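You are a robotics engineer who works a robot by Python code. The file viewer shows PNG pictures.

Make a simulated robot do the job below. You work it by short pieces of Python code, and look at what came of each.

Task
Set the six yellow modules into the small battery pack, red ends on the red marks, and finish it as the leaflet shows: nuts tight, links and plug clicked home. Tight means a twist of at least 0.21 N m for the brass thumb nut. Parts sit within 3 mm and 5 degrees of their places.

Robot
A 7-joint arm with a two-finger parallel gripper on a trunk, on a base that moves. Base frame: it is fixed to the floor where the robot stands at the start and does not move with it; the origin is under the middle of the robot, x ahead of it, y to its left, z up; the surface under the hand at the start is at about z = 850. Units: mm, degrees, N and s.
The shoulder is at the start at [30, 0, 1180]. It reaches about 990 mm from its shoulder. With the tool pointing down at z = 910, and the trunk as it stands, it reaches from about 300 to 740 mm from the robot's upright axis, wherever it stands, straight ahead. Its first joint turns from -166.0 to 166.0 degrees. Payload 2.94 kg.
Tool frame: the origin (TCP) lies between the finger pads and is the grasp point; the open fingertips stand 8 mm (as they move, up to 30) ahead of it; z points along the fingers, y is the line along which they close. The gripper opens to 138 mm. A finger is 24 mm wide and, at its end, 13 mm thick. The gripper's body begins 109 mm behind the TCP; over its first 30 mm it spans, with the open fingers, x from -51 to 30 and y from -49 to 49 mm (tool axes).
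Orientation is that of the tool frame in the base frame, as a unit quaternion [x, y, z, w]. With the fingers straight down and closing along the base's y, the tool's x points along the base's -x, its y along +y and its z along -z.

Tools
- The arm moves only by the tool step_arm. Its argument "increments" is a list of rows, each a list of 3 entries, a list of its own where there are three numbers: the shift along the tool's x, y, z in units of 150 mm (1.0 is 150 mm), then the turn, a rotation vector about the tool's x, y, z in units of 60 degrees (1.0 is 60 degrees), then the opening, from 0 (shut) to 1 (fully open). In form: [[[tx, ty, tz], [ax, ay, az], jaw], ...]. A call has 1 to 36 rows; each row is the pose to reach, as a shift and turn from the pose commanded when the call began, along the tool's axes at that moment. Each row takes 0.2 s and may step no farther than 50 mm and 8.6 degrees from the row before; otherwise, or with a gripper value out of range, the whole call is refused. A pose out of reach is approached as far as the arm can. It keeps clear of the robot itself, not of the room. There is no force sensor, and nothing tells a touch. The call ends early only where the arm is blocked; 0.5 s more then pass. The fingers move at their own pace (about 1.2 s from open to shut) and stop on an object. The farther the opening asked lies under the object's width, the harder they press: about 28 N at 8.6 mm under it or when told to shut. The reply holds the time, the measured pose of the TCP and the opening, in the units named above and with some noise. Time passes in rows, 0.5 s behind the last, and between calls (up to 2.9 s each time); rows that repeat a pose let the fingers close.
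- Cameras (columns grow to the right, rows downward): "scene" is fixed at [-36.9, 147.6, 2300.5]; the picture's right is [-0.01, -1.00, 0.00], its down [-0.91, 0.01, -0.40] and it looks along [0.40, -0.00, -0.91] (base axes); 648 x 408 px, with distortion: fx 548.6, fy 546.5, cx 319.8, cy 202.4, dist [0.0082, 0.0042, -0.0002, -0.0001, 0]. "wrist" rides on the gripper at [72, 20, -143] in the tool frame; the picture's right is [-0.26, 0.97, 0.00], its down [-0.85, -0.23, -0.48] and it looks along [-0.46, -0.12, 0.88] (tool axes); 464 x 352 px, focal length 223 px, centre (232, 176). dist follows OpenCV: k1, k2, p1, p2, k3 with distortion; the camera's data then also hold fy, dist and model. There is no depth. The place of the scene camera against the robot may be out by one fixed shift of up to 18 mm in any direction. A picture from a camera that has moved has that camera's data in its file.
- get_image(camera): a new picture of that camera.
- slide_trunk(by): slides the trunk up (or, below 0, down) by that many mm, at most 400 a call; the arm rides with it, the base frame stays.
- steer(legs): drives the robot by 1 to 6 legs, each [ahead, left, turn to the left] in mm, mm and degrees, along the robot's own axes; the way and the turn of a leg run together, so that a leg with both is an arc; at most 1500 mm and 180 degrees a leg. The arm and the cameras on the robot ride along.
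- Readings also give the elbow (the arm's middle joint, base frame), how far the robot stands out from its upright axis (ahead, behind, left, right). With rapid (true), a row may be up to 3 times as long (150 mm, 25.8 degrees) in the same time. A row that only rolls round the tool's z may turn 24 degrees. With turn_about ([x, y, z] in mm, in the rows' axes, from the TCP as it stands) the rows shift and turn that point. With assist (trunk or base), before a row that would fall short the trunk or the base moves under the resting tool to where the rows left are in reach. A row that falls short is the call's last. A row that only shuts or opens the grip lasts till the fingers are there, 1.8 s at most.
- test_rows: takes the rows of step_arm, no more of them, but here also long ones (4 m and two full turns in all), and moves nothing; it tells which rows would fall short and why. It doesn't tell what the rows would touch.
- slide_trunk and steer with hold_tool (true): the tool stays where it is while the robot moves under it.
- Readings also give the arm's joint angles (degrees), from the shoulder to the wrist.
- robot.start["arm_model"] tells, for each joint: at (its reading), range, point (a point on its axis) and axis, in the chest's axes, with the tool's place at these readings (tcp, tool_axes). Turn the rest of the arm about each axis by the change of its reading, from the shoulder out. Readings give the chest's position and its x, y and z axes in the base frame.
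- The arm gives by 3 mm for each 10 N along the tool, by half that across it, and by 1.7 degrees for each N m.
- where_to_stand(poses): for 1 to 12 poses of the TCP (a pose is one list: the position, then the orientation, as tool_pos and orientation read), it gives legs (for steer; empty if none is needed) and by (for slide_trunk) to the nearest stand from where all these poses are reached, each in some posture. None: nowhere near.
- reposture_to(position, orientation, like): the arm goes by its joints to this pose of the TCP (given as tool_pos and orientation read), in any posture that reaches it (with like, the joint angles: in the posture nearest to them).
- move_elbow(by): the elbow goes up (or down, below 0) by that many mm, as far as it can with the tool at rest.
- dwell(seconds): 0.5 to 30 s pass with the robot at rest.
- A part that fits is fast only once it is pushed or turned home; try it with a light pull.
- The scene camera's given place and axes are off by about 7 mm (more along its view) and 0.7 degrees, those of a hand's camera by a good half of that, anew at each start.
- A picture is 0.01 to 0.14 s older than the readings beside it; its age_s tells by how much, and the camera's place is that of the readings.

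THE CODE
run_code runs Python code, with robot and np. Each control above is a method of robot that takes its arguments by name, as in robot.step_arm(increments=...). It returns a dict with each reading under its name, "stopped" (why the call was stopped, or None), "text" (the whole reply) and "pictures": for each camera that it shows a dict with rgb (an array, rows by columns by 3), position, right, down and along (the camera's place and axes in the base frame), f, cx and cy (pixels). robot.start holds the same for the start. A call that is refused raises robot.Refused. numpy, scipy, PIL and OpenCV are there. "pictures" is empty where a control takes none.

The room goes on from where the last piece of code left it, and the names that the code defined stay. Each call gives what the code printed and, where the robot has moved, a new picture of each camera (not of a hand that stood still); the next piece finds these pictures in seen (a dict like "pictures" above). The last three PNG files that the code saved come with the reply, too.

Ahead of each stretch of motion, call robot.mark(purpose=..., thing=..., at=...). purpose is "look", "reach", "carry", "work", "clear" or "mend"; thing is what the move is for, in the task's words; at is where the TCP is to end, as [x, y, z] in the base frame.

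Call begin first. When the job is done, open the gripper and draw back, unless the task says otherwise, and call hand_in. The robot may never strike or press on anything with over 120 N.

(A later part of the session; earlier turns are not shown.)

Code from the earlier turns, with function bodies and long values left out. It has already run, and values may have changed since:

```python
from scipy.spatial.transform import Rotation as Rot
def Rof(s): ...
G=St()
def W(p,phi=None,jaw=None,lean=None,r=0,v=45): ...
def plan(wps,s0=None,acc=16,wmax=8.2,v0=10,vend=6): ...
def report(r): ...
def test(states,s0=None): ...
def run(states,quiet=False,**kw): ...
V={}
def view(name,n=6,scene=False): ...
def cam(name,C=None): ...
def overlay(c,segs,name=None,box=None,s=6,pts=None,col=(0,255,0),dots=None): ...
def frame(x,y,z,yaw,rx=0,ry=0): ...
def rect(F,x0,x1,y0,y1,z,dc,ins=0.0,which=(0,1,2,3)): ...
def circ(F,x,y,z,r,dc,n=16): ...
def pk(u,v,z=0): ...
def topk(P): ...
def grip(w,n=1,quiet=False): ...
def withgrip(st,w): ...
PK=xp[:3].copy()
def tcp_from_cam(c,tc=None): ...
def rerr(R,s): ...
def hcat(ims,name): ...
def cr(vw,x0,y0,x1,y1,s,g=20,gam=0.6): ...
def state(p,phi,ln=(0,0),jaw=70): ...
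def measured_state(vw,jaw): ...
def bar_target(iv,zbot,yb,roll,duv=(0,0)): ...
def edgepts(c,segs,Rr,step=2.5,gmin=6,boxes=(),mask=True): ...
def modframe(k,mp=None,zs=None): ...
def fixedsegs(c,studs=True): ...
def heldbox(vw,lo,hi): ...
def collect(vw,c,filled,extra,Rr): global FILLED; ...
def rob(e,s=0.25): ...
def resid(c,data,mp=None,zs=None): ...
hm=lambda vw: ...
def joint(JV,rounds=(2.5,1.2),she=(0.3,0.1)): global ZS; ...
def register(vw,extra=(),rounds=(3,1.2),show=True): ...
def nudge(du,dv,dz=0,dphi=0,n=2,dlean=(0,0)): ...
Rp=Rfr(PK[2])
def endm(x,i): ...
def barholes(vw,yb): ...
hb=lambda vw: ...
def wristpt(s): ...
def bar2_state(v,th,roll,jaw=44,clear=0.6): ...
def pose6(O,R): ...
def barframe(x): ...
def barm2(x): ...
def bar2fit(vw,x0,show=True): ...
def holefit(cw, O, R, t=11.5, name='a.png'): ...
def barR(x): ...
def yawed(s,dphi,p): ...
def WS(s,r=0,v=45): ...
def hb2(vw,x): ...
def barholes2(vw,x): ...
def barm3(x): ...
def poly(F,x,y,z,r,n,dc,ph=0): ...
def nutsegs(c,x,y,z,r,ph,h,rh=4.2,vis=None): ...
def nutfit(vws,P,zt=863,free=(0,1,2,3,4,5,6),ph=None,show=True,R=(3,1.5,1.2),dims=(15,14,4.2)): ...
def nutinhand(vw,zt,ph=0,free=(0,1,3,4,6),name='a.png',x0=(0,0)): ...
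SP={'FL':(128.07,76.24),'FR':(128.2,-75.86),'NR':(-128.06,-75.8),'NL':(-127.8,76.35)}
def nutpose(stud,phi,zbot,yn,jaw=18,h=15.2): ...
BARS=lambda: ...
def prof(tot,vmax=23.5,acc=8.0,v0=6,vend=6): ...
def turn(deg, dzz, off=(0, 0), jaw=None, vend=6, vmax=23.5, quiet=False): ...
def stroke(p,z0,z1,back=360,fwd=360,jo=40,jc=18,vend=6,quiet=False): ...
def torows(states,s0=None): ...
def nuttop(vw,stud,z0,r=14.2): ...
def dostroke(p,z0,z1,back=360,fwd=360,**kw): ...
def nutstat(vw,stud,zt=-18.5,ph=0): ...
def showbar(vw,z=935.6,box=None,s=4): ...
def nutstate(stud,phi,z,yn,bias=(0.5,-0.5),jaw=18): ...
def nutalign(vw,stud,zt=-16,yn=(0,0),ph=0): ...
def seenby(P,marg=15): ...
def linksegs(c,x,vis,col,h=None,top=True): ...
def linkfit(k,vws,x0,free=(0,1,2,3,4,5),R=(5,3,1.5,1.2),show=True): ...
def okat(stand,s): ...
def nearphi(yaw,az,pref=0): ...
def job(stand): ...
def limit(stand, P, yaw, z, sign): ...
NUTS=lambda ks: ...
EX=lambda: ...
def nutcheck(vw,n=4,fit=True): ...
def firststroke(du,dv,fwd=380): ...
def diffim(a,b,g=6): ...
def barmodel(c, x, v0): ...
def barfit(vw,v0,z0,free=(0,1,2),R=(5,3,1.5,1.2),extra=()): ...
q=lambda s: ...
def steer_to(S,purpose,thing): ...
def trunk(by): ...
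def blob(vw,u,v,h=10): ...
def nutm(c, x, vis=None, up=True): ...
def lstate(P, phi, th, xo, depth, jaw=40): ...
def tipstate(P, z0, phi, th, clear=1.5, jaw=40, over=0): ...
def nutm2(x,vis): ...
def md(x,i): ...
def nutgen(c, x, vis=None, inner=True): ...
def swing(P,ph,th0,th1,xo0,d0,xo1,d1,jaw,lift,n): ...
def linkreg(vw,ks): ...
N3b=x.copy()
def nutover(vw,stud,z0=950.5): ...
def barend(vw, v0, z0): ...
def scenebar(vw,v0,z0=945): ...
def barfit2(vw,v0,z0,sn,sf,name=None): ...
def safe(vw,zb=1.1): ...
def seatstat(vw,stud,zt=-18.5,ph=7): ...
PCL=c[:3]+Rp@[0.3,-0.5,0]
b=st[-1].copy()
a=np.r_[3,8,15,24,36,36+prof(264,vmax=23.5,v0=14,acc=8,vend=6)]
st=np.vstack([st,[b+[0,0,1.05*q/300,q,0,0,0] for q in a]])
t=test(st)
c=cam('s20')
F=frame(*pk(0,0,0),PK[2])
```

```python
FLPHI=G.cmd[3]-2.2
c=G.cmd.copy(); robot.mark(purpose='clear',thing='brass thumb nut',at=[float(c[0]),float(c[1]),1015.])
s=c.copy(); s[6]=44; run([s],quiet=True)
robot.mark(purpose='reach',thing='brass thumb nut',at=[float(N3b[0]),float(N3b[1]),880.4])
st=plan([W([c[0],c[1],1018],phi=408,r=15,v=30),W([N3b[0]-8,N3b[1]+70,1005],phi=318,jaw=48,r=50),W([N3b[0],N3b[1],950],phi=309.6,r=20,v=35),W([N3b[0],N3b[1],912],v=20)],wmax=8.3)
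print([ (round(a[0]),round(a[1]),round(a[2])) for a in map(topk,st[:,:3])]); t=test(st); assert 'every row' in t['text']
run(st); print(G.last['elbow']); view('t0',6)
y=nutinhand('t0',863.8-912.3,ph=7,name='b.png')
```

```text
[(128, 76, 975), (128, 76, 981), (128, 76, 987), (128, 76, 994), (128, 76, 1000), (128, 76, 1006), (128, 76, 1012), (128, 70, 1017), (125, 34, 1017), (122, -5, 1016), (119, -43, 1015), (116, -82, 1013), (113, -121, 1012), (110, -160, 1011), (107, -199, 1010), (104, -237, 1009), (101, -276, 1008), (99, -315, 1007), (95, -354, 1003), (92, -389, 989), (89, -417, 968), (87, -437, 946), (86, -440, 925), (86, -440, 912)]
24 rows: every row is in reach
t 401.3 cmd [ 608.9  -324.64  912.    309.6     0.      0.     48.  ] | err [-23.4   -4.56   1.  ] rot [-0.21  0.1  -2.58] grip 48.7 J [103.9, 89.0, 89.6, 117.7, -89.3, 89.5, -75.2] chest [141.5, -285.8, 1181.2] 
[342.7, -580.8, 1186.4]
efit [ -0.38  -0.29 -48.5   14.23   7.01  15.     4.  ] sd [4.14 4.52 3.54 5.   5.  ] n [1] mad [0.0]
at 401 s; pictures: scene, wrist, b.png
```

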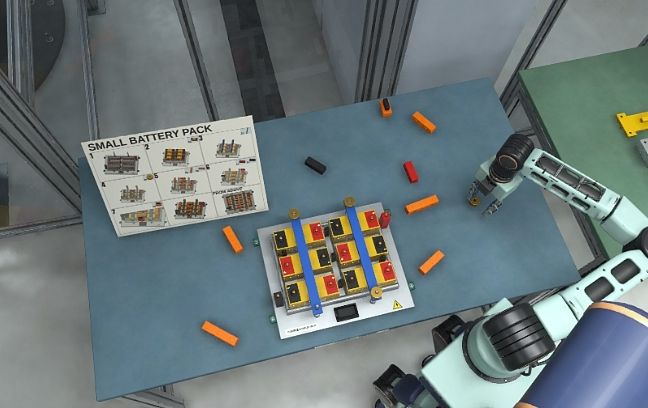

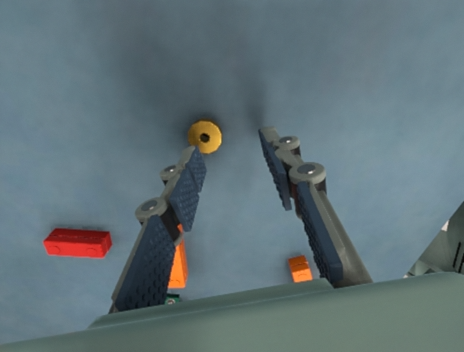

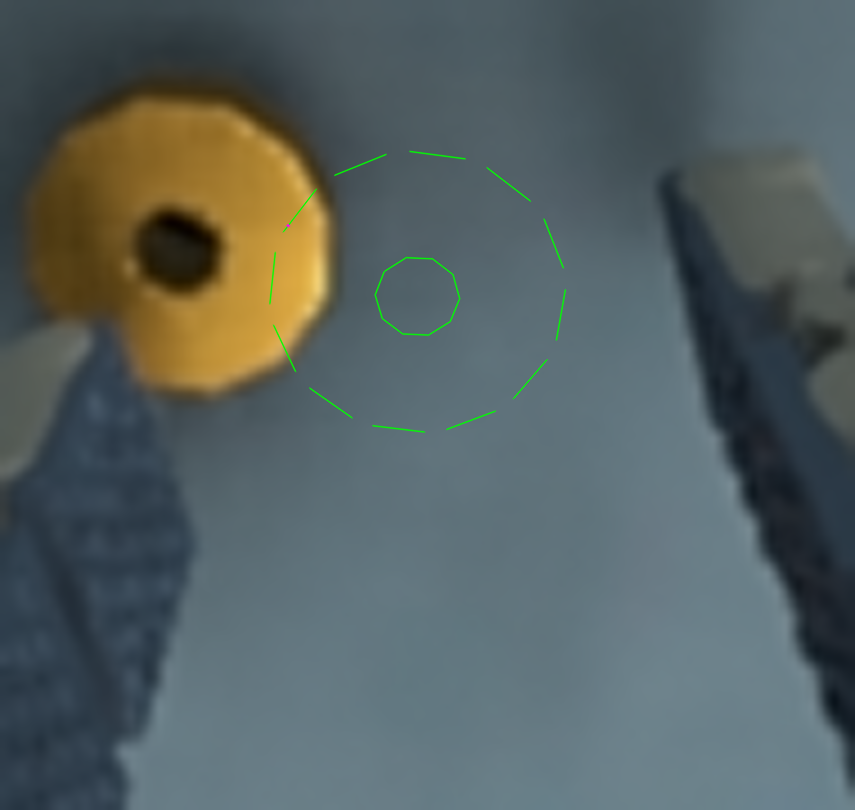

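```python
s1,s2=measured_state('t0',48); print(s1,s2)
a_,Ra=tcp_from_cam(cam('t0')); print(a_,rerr(Ra,G.cmd))
G.cmd=state([a_[0],a_[1],912],309.6-2.45,jaw=48)
robot.mark(purpose='mend',thing='brass thumb nut',at=[float(q) for q in G.cmd[:3]])
r=robot.move_elbow(by=270); G.last=r; report(r); print(r['text']); view('t1',6)
a_,Ra=tcp_from_cam(cam('t1')); print(a_-G.cmd[:3],rerr(Ra,G.cmd))
x=nutfit(['t1'],N3b,zt=863.8,free=(0,1,3,4,6),dims=(14.4,10,4.4)); hcat(G.ims,'b.png')
```

```text
[ 585.12 -330.19  911.72  306.96   -0.22    0.19   48.  ] [ 585.5  -329.2   913.    307.02   -0.21    0.1    48.  ]
[ 585.12 -330.19  911.72] [-0.22  0.18 -2.64]
t 403.6 cmd [ 585.12 -330.19  912.    307.15    0.      0.     48.  ] | err [0.68 0.89 1.3 ] rot [-0.21  0.1  -0.13] grip 48.7 J [75.7, 37.7, 35.7, 117.7, -37.5, 36.3, -103.4] chest [141.5, -285.9, 1181.5] 
t: 403.6
tool_pos: [585.8, -329.3, 913.3]
orientation: [0.895, -0.446, 0.0, 0.002]
grip_width: 48.7
joint angles: [75.7, 37.7, 35.7, 117.7, -37.5, 36.3, -103.4]
elbow: [364.5, -400.7, 1453.0]
trunk travel left (down, up): [-404.0, 50.0]
robot x, y, heading: [139.7, -284.2, 37.8]
stands out: [374.0, 283.0, 283.0, 404.0]
chest position: [141.5, -285.9, 1181.5]
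chest axes: [[0.79, 0.6131, 0.0001], [-0.6131, 0.79, 0.0001], [0.0, -0.0001, 1.0]]
[ 0.31 -0.13  0.14] [-0.19  0.14 -0.19]
nut [ 607.73 -326.22  863.8    14.43   16.1    10.      4.14] pk [  84.75 -441.35  863.8 ] score 0.146
at 404 s; pictures: scene, wrist, b.png
```

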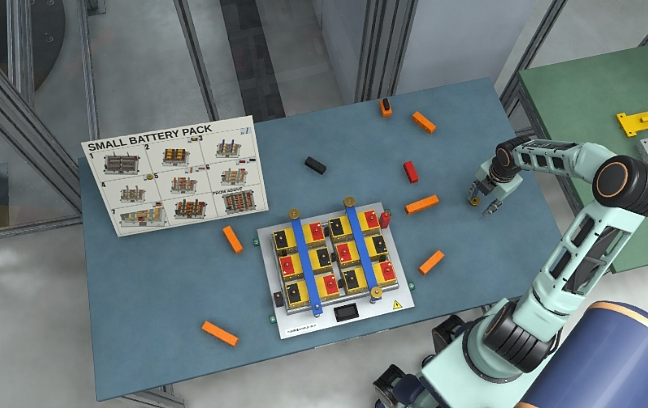

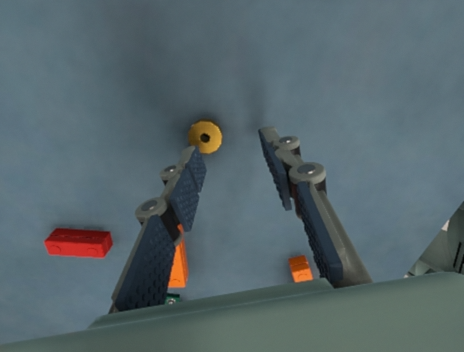

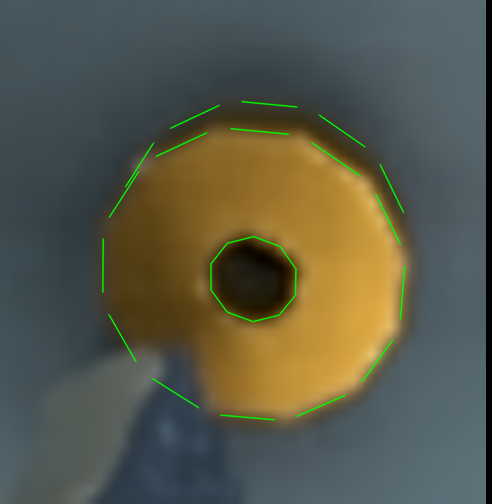

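```python
p=np.r_[x[:2]-[0.5,-0.1],880.5]
robot.mark(purpose='reach',thing='brass thumb nut',at=[float(q) for q in p])
st=plan([W([p[0],p[1],908],phi=309,r=10,v=14),W(p,jaw=42,v=12)],vend=4); run(withgrip(st,18)); view('t2',6)
y=nutinhand('t2',-16,ph=7,name='a.png'); YN=np.r_[y[:2],-16]
assert abs(y[0])<2 and 26.5<G.last['grip_width']<31
s=nutstate('NL',425,992.5,YN,bias=(0.0,0.0)); c=G.cmd.copy()
robot.mark(purpose='carry',thing='brass thumb nut',at=[float(s[0]),float(s[1]),969.5])
st=plan([W([c[0],c[1],960],phi=316,r=50,v=35),W(pk(20,-200,1025),phi=355,r=80),W([s[0],s[1],1022],phi=422,r=16,v=40),W(s[:3]+[0,0,8],phi=425,v=14),W(s[:3],v=5)],wmax=8.3,vend=3)
print([ (round(a[0]),round(a[1]),round(a[2])) for a in map(topk,st[:,:3])])
t=test(st); assert 'every row' in t['text']; run(st)
d,y=nutalign('t3','NL',yn=YN,ph=7); print(G.last["joints allow a turn about the tool's z of"]); print('left bar',barfit('t3',76.3,937))
```

```text
t 405.4 cmd [ 607.23 -326.12  880.5   309.      0.      0.     18.  ] | err [-0.43  2.12  1.4 ] rot [-0.21  0.1   0.07] grip 27.6 J [71.9, 43.5, 32.9, 113.3, -40.7, 35.2, -102.8] chest [141.4, -285.8, 1181.5] 
efit [  0.84  -0.23 -16.    14.33   9.09  15.     4.21] sd [0.06 0.09 0.06 2.21 0.09] n [31] mad [0.11]
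[(84, -441, 898), (84, -439, 930), (78, -418, 962), (68, -380, 977), (57, -338, 988), (46, -297, 999), (35, -256, 1010), (21, -216, 1018), (7, -179, 1023), (-9, -147, 1024), (-24, -117, 1024), (-40, -88, 1024), (-56, -59, 1023), (-72, -30, 1023), (-87, -1, 1023), (-103, 29, 1023), (-119, 57, 1022), (-128, 75, 1017), (-129, 76, 1003), (-129, 76, 997), (-129, 76, 992)]
21 rows: every row is in reach
t 410.0 cmd [282.97 129.28 992.5  425.     0.     0.    18.  ] | err [0.23 1.22 0.4 ] rot [-0.1  -0.06 -0.16] grip 27.6 J [16.7, 39.7, 66.2, 118.0, -46.1, 54.0, -131.9] chest [139.8, -284.9, 1182.7] 
reg t3 372 mad 0.15 dv [ 0.46 -0.02 -0.12] | tcp-cmd (u,v,z) [ 1.84  2.27 -0.57] rot [-0.09  0.08 -0.13]
efit [  0.6   -0.24 -16.    14.04   8.15  15.     4.37] sd [0.06 0.09 0.06 2.25 0.09] n [31] mad [0.1]
nut bottom centre [-126.14   78.38  960.93] minus stud [1.66 2.03]
[360.0, -50.0]
left bar [931.47  -0.9   -0.76  12.   935.6 ]
at 410 s; pictures: scene, wrist, a.png, b.png
```

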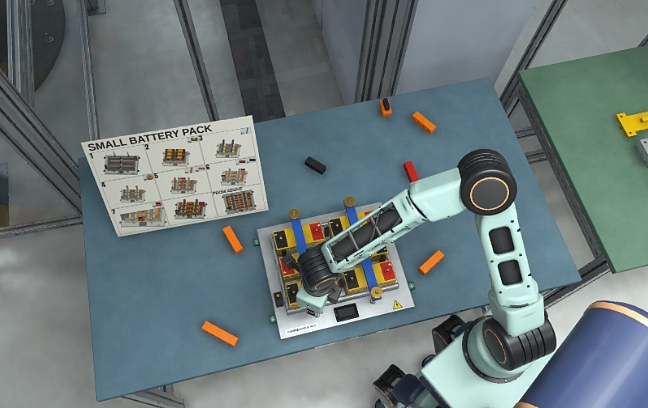

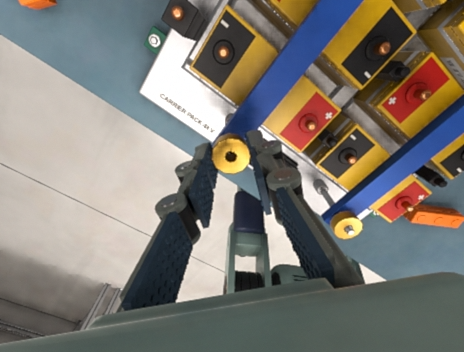

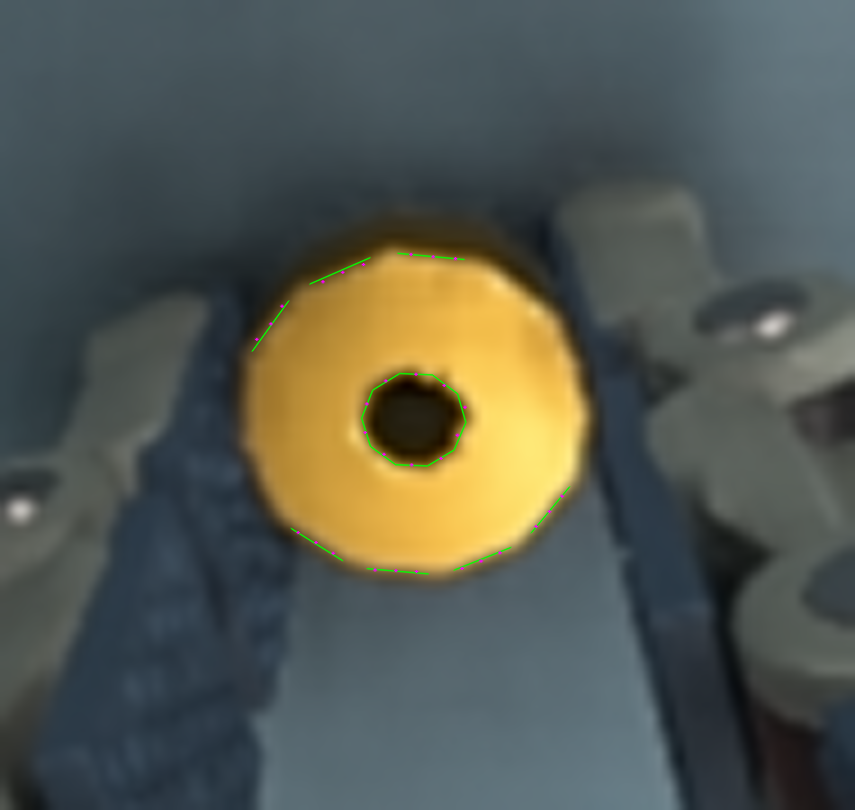

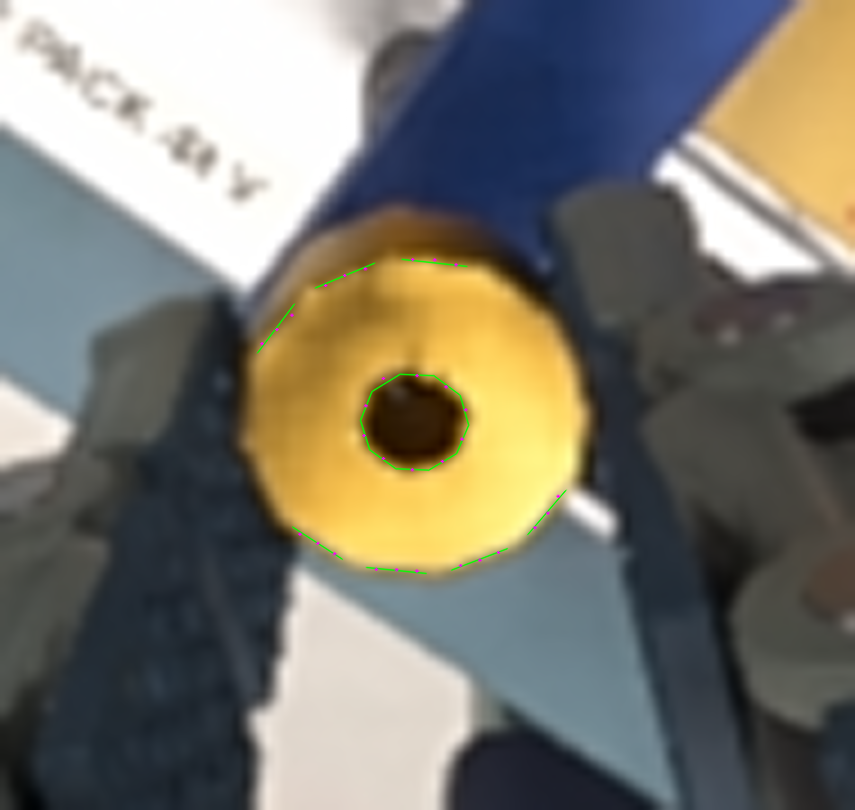

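```python
nudge(-1.25,-1.45,-1.2,n=2)
d,y=nutalign('t4','NL',yn=YN,ph=7)
if np.abs(d).max()<1.1:
    c=G.cmd.copy(); D=Rp@[-0.5*d[0],-0.5*d[1],0]
    run([c+np.r_[D*f+[0,0,-dzz],0,0,0,0] for f,dzz in((0.8,1.5),(1,3.7),(1,6),(1,7.7))])
    d,y=nutalign('t5','NL',yn=YN,ph=7)
```

```text
t 410.4 cmd [282.08 127.59 991.3  425.     0.     0.    18.  ] | err [-0.38  3.81 -0.8 ] rot [-0.04 -0.16 -0.32] grip 27.6 J [16.6, 39.6, 66.1, 118.4, -46.3, 53.7, -131.5] chest [139.7, -284.9, 1182.7] 
reg t4 386 mad 0.17 dv [ 0.45  0.14 -0.45] | tcp-cmd (u,v,z) [ 1.82  2.93 -0.69] rot [-0.02  0.04 -0.21]
efit [  0.63  -0.24 -16.    14.05   7.9   15.     4.4 ] sd [0.06 0.08 0.06 2.26 0.08] n [31] mad [0.1]
nut bottom centre [-127.38   77.64  959.61] minus stud [0.42 1.29]
at 410 s; pictures: scene, wrist, b.png
```

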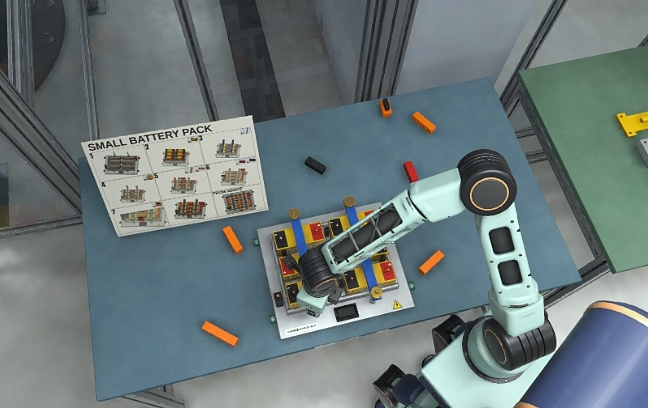

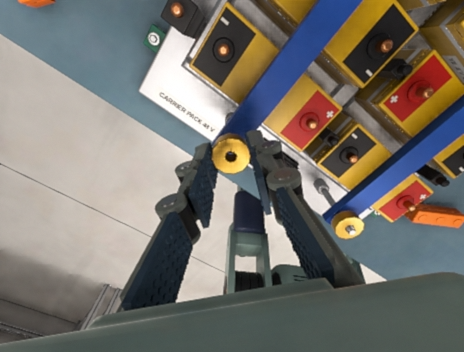

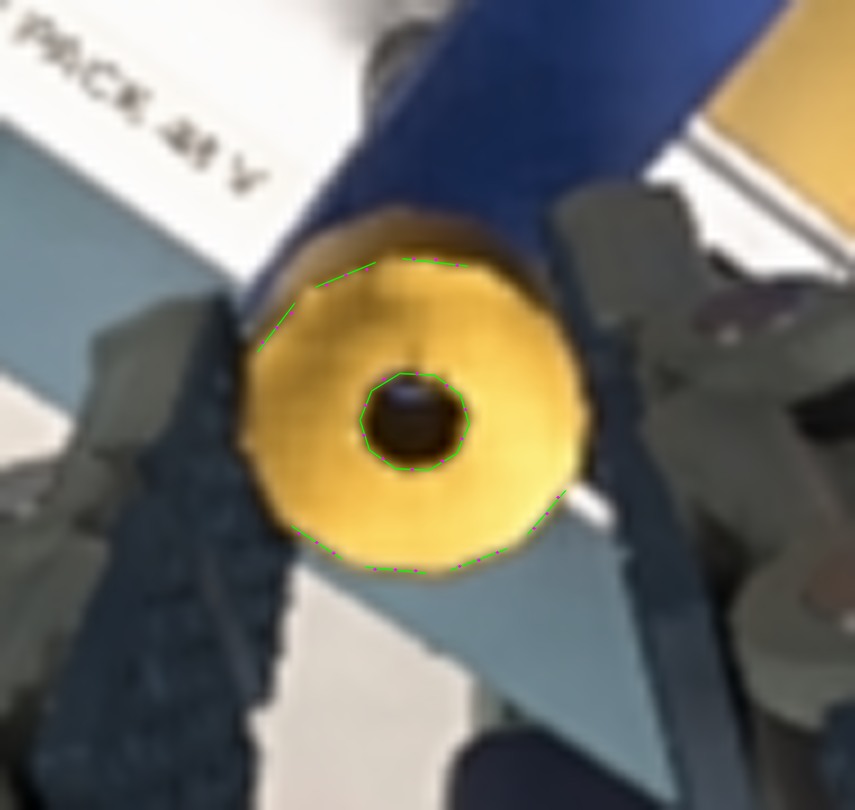

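```python
c=G.cmd.copy(); D=Rp@[-0.35,-1.05,0]
run([c+np.r_[D*f+[0,0,-dzz],0,0,0,0] for f,dzz in((1,0.6),(1,2.4),(1,4.8),(1,6.8))])
d,y=nutalign('t5','NL',yn=YN,ph=7)
```

```text
t 411.5 cmd [281.98 126.48 984.5  425.     0.     0.    18.  ] | err [1.42 3.02 0.5 ] rot [-0.1  -0.06 -0.32] grip 27.6 J [16.2, 40.0, 65.3, 118.8, -47.1, 52.9, -131.1] chest [139.7, -284.8, 1182.7] 
reg t5 395 mad 0.18 dv [0.24 0.21 0.44] | tcp-cmd (u,v,z) [ 2.62  2.46 -0.66] rot [-0.16  0.07 -0.25]
efit [  0.65  -0.26 -16.    14.08   8.23  15.     4.41] sd [0.06 0.08 0.06 2.29 0.09] n [30] mad [0.08]
nut bottom centre [-126.92   76.05  952.84] minus stud [ 0.88 -0.3 ]
at 412 s; pictures: scene, wrist, b.png
```

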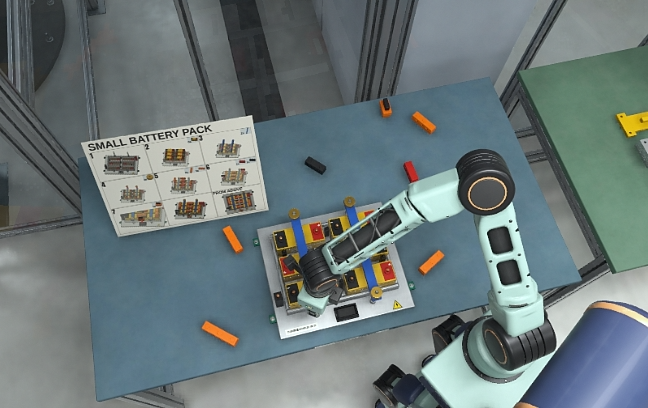

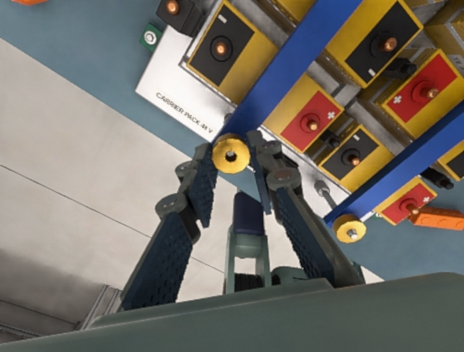

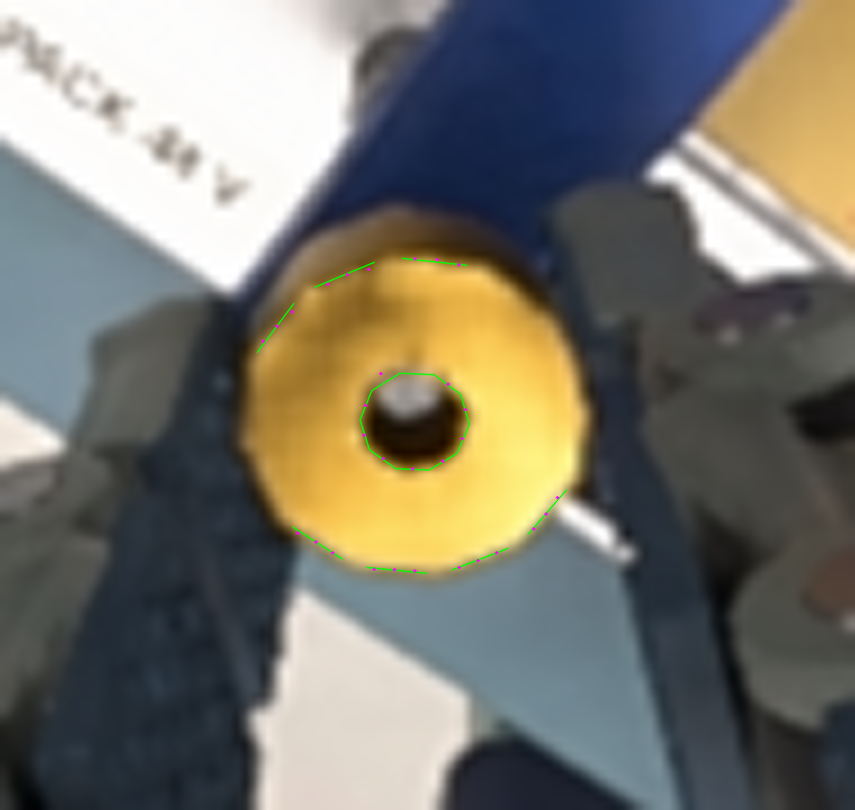

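```python
c=G.cmd.copy(); D=Rp@[-0.45,0.1,0]; h=c[2]-970.5
robot.mark(purpose='work',thing='brass thumb nut',at=[float(c[0]),float(c[1]),969.6])
run([c+np.r_[D*f+[0,0,-g*h],0,0,0,0] for f,g in((0.5,.22),(1,.52),(1,.77),(1,.92),(1,1))])
d,y=nutalign('t6','NL',yn=YN,ph=7); a_,Ra=tcp_from_cam(cam('t6')); ez=a_[2]-G.cmd[2]
if 0.5<ez<3.3 and np.abs(d).max()<1.5:
    c=G.cmd.copy(); t=test(np.array([c-[0,0,0,q,0,0,0] for q in prof(360)])); assert 'every row' in t['text']
    turn(355,-0.7,(0.55,-0.25)); nutstat('t7','NL',zt=-16.5,ph=7); print(G.last["joints allow a turn about the tool's z of"],topk(G.cmd[:3]))
```

```text
t 412.7 cmd [281.52 126.48 970.5  425.     0.     0.    18.  ] | err [1.18 2.92 3.9 ] rot [-0.1  -0.06 -0.16] grip 27.6 J [15.4, 41.5, 64.5, 119.2, -49.4, 52.2, -129.3] chest [139.6, -285.4, 1183.1] 
reg t6 388 mad 0.19 dv [0.32 0.62 0.  ] | tcp-cmd (u,v,z) [2.59 2.59 3.01] rot [-0.03 -0.02 -0.18]
efit [  0.52  -0.22 -16.    14.02   7.92  15.     4.65] sd [0.06 0.09 0.06 2.3  0.09] n [32] mad [0.14]
nut bottom centre [-127.45   76.28  942.51] minus stud [ 0.35 -0.07]
17 rows: every row is in reach
t 416.5 cmd [281.55 126.44 969.8   70.     0.     0.    18.  ] | err [0.65 1.56 3.6 ] rot [0.   0.   0.05] grip 27.6 J [-56.2, 25.0, -24.2, 119.3, 16.0, 38.8, 169.3] chest [140.3, -284.7, 1183.6] 
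reg t7 352 mad 0.18 dv [ 0.65 -1.19  0.  ] | tcp-cmd (u,v,z) [2.6  2.66 2.22] rot [0.11 0.01 0.03]
efit [  0.26  -0.38 -16.5   14.1    6.58  15.     4.  ] sd [0.07 0.12 0.06 2.19] n [28] mad [0.15]
top 955.61 world phase 20.2, rel. to hand 10.2
[40.0, -360.0] [-130.52   73.38  969.8 ]
at 417 s; pictures: scene, wrist, b.png, a.png
```

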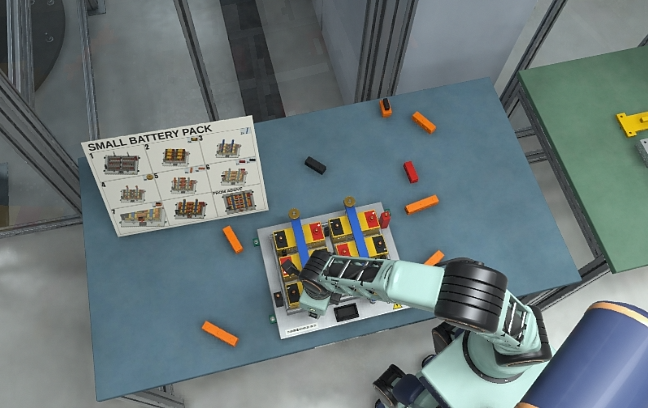

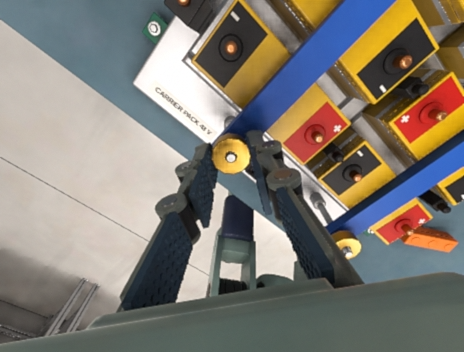

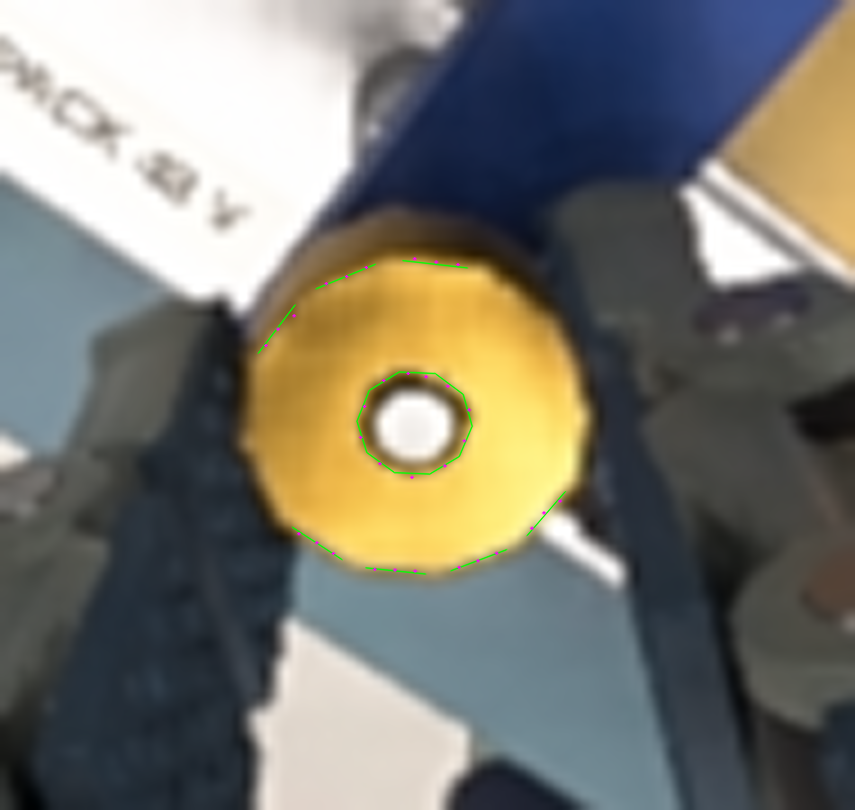

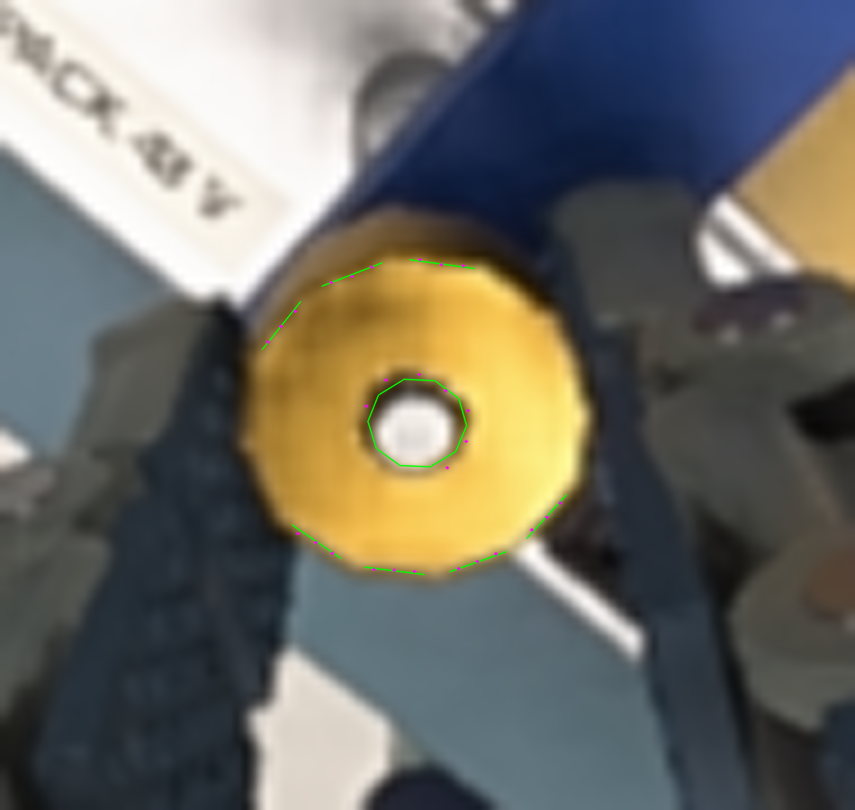

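```python
PC=pk(SP['NL'][0]-2.4,SP['NL'][1]-2.5)
robot.mark(purpose='work',thing='brass thumb nut',at=[float(PC[0]),float(PC[1]),969.3])
def safe(vw,b):
    a_,Ra=tcp_from_cam(cam(vw)); e=Rp.T@(a_-G.cmd[:3])-b; return np.abs(e).max()<2.2 and 26.8<G.last['grip_width']<29
for i,(z0,z1,zt) in enumerate(((971.6,970.2,-16.5),(971.0,969.7,-17.3))):
    st=stroke(PC,z0,z1); t=test(st); assert 'every row' in t['text']; run(st)
    nutstat('t%d'%(8+i),'NL',zt=zt,ph=7)
    if not safe('t%d'%(8+i),[2.4,2.5,-0.5]): print('stop'); break
```

```text
36 rows: every row is in reach
t 425.3 cmd [281.76 126.97 970.2   70.     0.     0.    18.  ] | err [0.24 2.33 1.2 ] rot [-0.09 -0.07 -0.36] grip 27.6 J [-61.2, 26.3, -30.2, 119.3, 20.5, 39.5, 165.8] chest [140.2, -284.4, 1183.2] 
reg t8 339 mad 0.18 dv [-0.29  0.53  0.46] | tcp-cmd (u,v,z) [2.33 2.55 0.22] rot [-0.   -0.03 -0.21]
efit [ -0.38  -0.34 -16.5   14.15   6.6   15.     4.  ] sd [0.07 0.11 0.06 2.1 ] n [27] mad [0.09]
top 954.92 world phase 24.4, rel. to hand 14.4
36 rows: every row is in reach
t 434.3 cmd [281.76 126.97 969.7   70.     0.     0.    18.  ] | err [-0.06  1.93 -0.5 ] rot [ 0.09  0.07 -0.04] grip 27.6 J [-62.8, 27.0, -32.4, 119.4, 22.7, 39.5, 163.4] chest [140.1, -284.3, 1183.7] 
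reg t9 334 mad 0.16 dv [ 0.15  0.9  -0.23] | tcp-cmd (u,v,z) [ 2.42  2.47 -0.64] rot [0.21 0.07 0.03]
efit [ -0.84  -0.18 -17.3   14.28   7.19  15.     4.  ] sd [0.06 0.12 0.06 2.09] n [27] mad [0.07]
top 953.66 world phase 16.0, rel. to hand 6.0
at 434 s; pictures: scene, wrist, a.png
```

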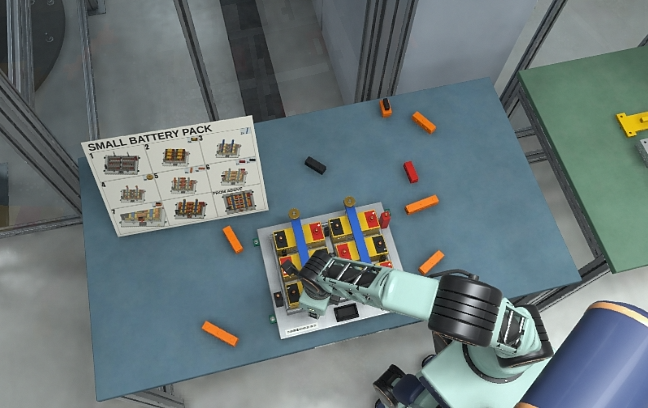

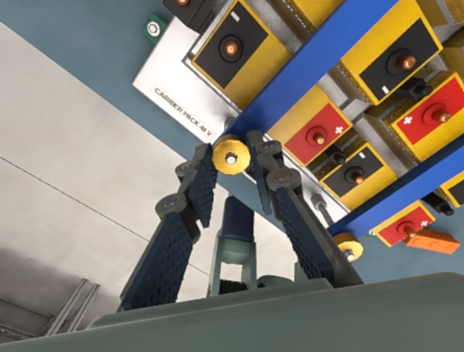

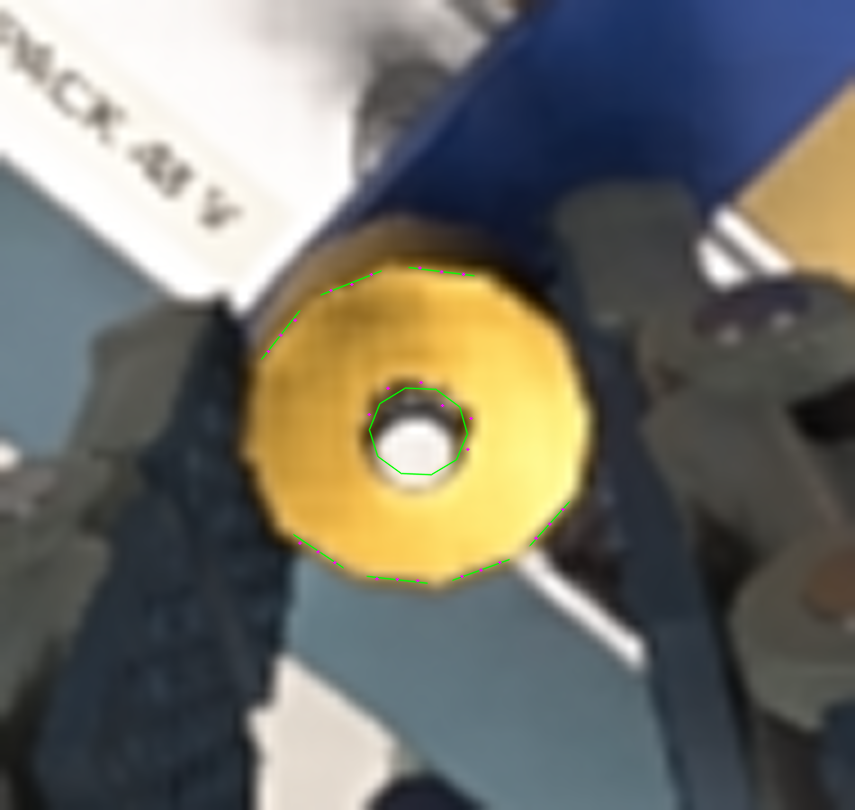

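```python
import inspect
robot.mark(purpose='work',thing='brass thumb nut',at=[float(PC[0]),float(PC[1]),969.2])
st=stroke(PC,970.3,969.1); print(len(st)); run(st)
tw=seatstat('n5','NL')
hcat([cr('n5',120,60,360,300,3)],'a.png')
```

```text
36
t 443.0 cmd [281.76 126.97 969.1   70.     0.     0.    18.  ] | err [ 0.64  2.03 -0.1 ] rot [-0.04  0.25 -0.2 ] grip 27.6 J [-64.4, 27.6, -34.3, 119.3, 24.1, 40.0, 162.3] chest [140.4, -284.3, 1182.8] 
efit [ -1.31  -0.2  -18.5   14.36   6.98  15.     4.  ] sd [0.07 0.12 0.06 2.15] n [27] mad [0.09]
phi 70 twist cam -0.23 read -0.20 | err [ 3.16  2.96 -0.91] | top 950.87 rel.phase 9.5 grip 27.6
at 443 s; pictures: scene, wrist, a.png
```

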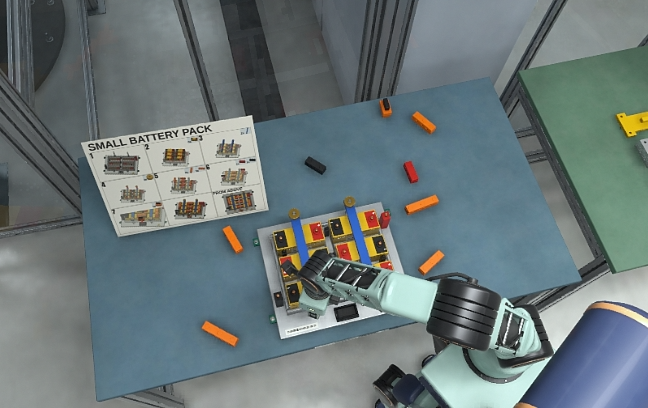

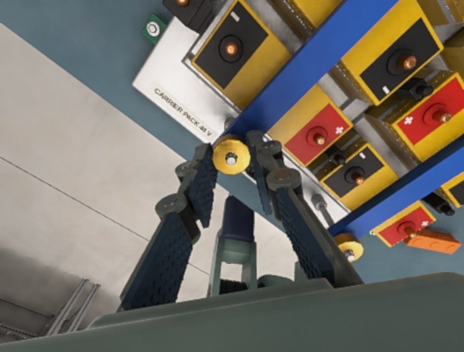

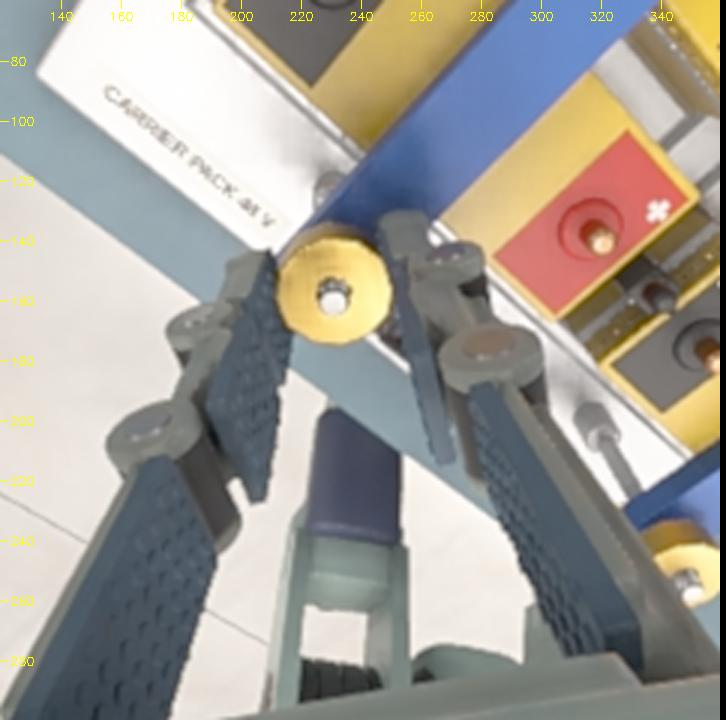

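```python
robot.mark(purpose='work',thing='brass thumb nut',at=[float(PC[0]),float(PC[1]),969.4])
dostroke(PC,969.8,969.4,360,112,vend=3)
tw=seatstat('n6','NL')
hcat([cr('n6',120,60,360,300,3)],'a.png')
```

```text
t 449.6 cmd [281.76 126.97 969.4  318.     0.     0.    18.  ] | err [ 0.24  3.63 -0.8 ] rot [-0.07  0.15  0.27] grip 29.0 J [-14.4, 25.6, 24.7, 119.3, -16.7, 38.3, -50.3] chest [140.5, -283.9, 1182.9] 
efit [  0.02   0.39 -18.5   14.19   6.78  15.     4.  ] sd [0.09 0.12 0.08 2.7 ] n [23] mad [0.27]
phi 318 twist cam 0.32 read 0.27 | err [ 2.99  2.4  -1.36] | top 950.12 rel.phase 3.5 grip 29.0
at 450 s; pictures: scene, wrist, a.png
```

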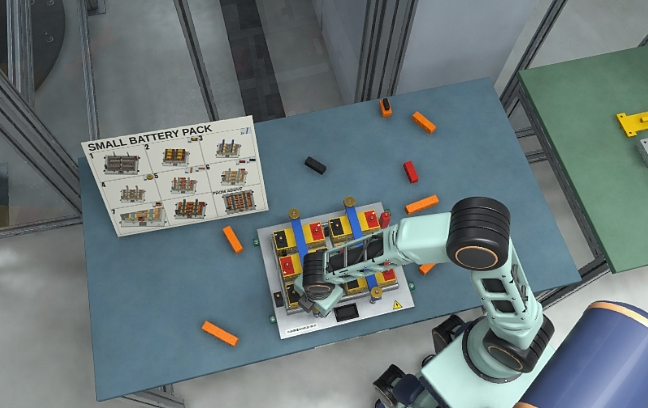

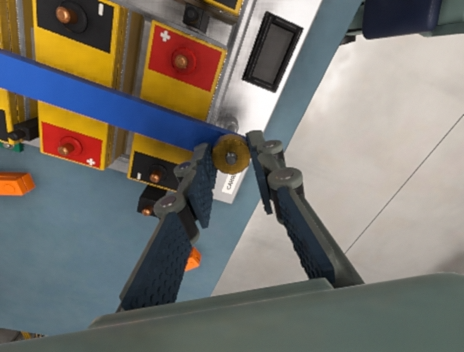

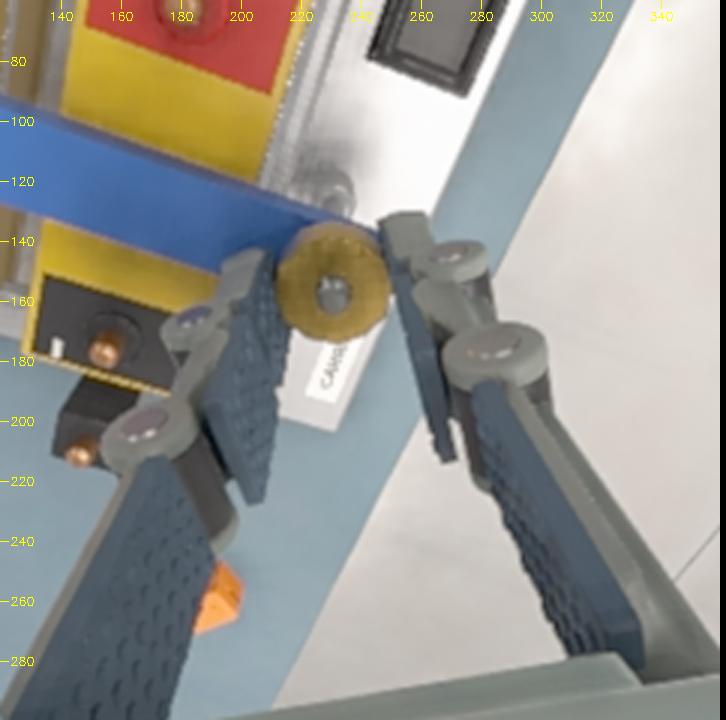

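```python
turn(23,0,vmax=6,vend=2.5)
tw=seatstat('n7','NL')
hcat([cr('n7',120,60,360,300,3)],'a.png')
```

```text
t 451.1 cmd [281.76 126.97 969.4  295.     0.     0.    18.  ] | err [ 1.24  2.53 -1.5 ] rot [-0.29  0.18  0.07] grip 29.0 J [-18.9, 25.0, 19.3, 119.1, -12.9, 38.2, -30.5] chest [140.4, -284.2, 1182.9] 
efit [  0.63  -0.34 -18.5   15.87   5.74  15.     4.  ] sd [0.09 0.17 0.08 2.31] n [24] mad [0.3]
phi 295 twist cam 0.07 read 0.07 | err [ 3.21  1.39 -1.52] | top 950.15 rel.phase -10.5 grip 29.0
at 451 s; pictures: scene, wrist, a.png
```

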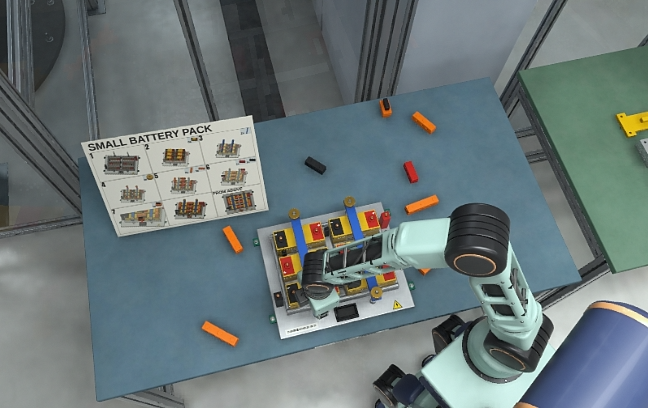

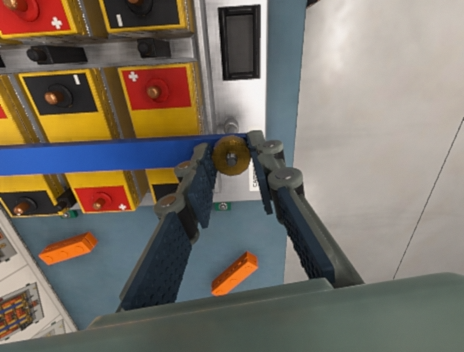

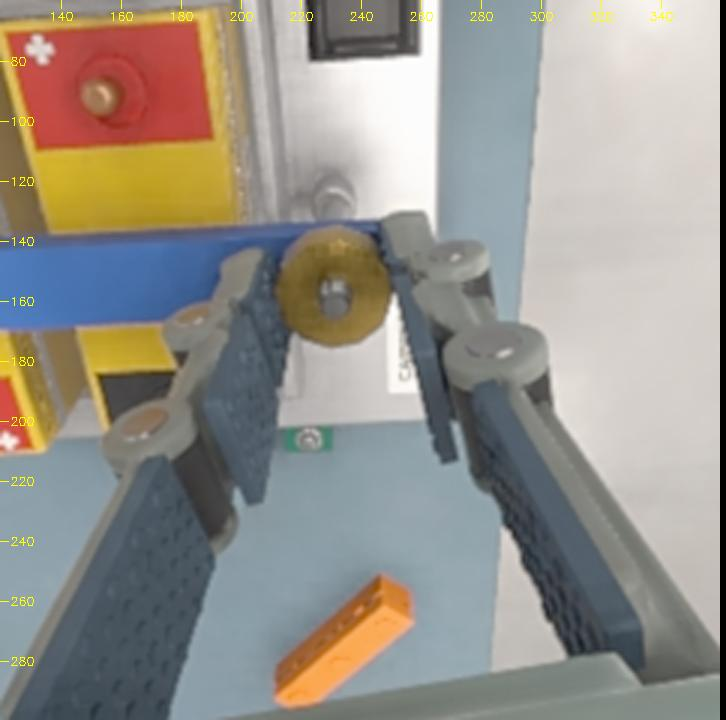

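```python
turn(22,0,vmax=6,vend=2.5)
tw=seatstat('n8','NL')
hcat([cr('n8',120,60,360,300,3)],'a.png')
```

```text
t 452.3 cmd [281.76 126.97 969.4  273.     0.     0.    18.  ] | err [ 1.34  2.93 -0.9 ] rot [-0.08  0.08  0.4 ] grip 29.0 J [-23.3, 24.4, 14.3, 119.1, -9.6, 37.8, -11.8] chest [140.5, -284.0, 1182.9] 
efit [  0.02   0.75 -18.5   14.59  12.58  15.     4.  ] sd [0.12 0.16 0.1  3.11] n [13] mad [0.13]
phi 273 twist cam 0.57 read 0.40 | err [ 3.04  2.29 -0.99] | top 950.97 rel.phase -12.0 grip 29.0
at 452 s; pictures: scene, wrist, a.png
```

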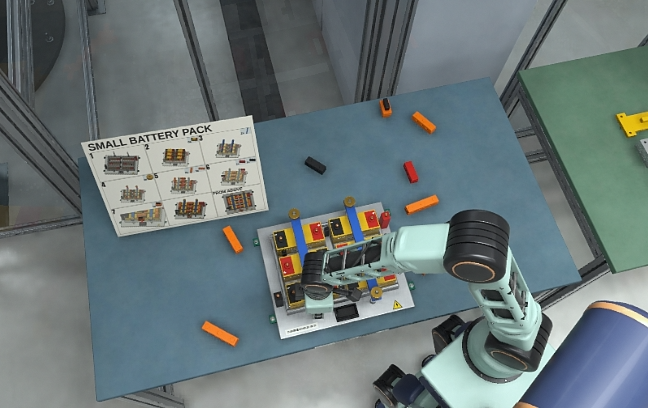

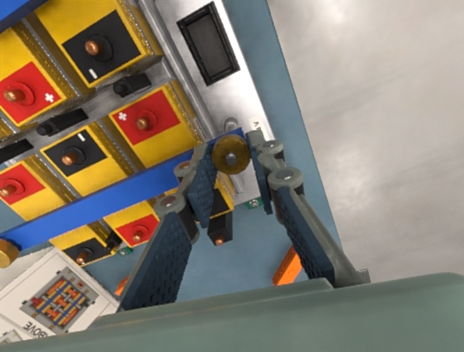

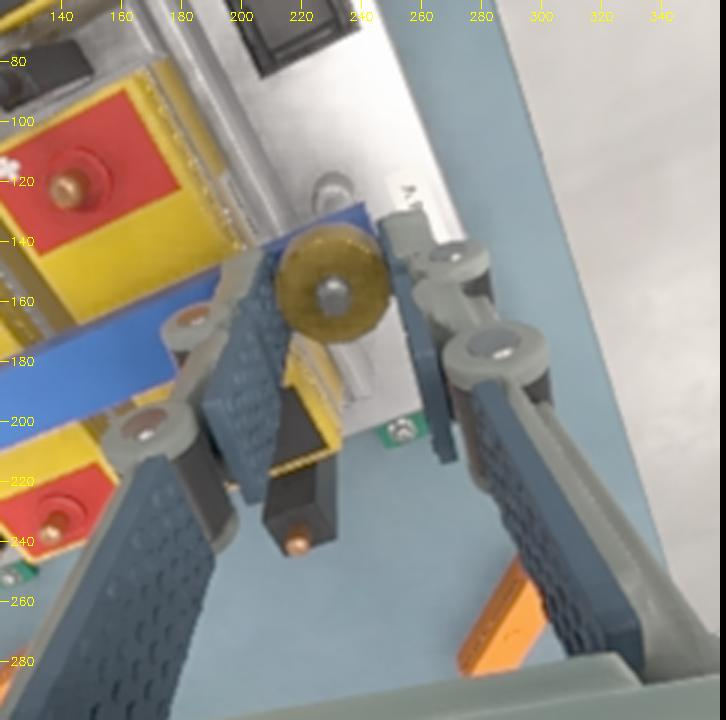

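```python
robot.mark(purpose='clear',thing='brass thumb nut',at=[float(PC[0]),float(PC[1]),969.4])
R1=V['n8']['tR'].copy()
grip(42)
e,x=nutover('n9','NL')
a_,Ra=tcp_from_cam(cam('n9')); print('twist open cam',rerr(Ra,G.cmd)[2],'read',np.degrees(Rot.from_matrix(V['n9']['tR']@Rof(G.cmd).T).as_rotvec())[2])
print(G.last['text'])
print(FLPHI,PCL,SP)
hcat([cr('n9',120,60,360,300,3)],'a.png')
```

```text
t 453.6 cmd [281.76 126.97 969.4  273.     0.     0.    42.  ] | err [ 1.74  2.33 -0.5 ] rot [-0.16 -0.   -0.08] grip 42.4 J [-23.3, 24.3, 14.1, 119.2, -9.5, 37.6, -11.3] chest [140.4, -284.3, 1182.9] 
reg n9 353 mad 0.15 dv [0.2  0.45 0.24] | tcp-cmd (u,v,z) [ 2.74  1.24 -1.21] rot [-0.19  0.03 -0.02]
nut top 950.66 phase 22.6
twist open cam -0.01729042964514798 read -0.08316462753869143
t: 453.6
tool_pos: [283.5, 129.3, 968.9]
orientation: [0.725, -0.689, 0.001, 0.001]
grip_width: 42.4
joint angles: [-23.3, 24.3, 14.1, 119.2, -9.5, 37.6, -11.3]
elbow: [242.9, -105.1, 1498.5]
joints allow a turn about the tool's z of: [250.0, -210.0]
trunk travel left (down, up): [-404.0, 50.0]
robot x, y, heading: [139.7, -284.2, 37.8]
stands out: [423.0, 283.0, 294.0, 283.0]
chest position: [140.4, -284.3, 1182.9]
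chest axes: [[0.79, 0.6132, -0.0001], [-0.6132, 0.79, 0.0], [0.0, 0.0001, 1.0]]
444.8 [533.06 187.91 990.  ] {'FL': (128.07, 76.24), 'FR': (128.2, -75.86), 'NR': (-128.06, -75.8), 'NL': (-127.8, 76.35)}
at 454 s; pictures: scene, wrist, a.png
```

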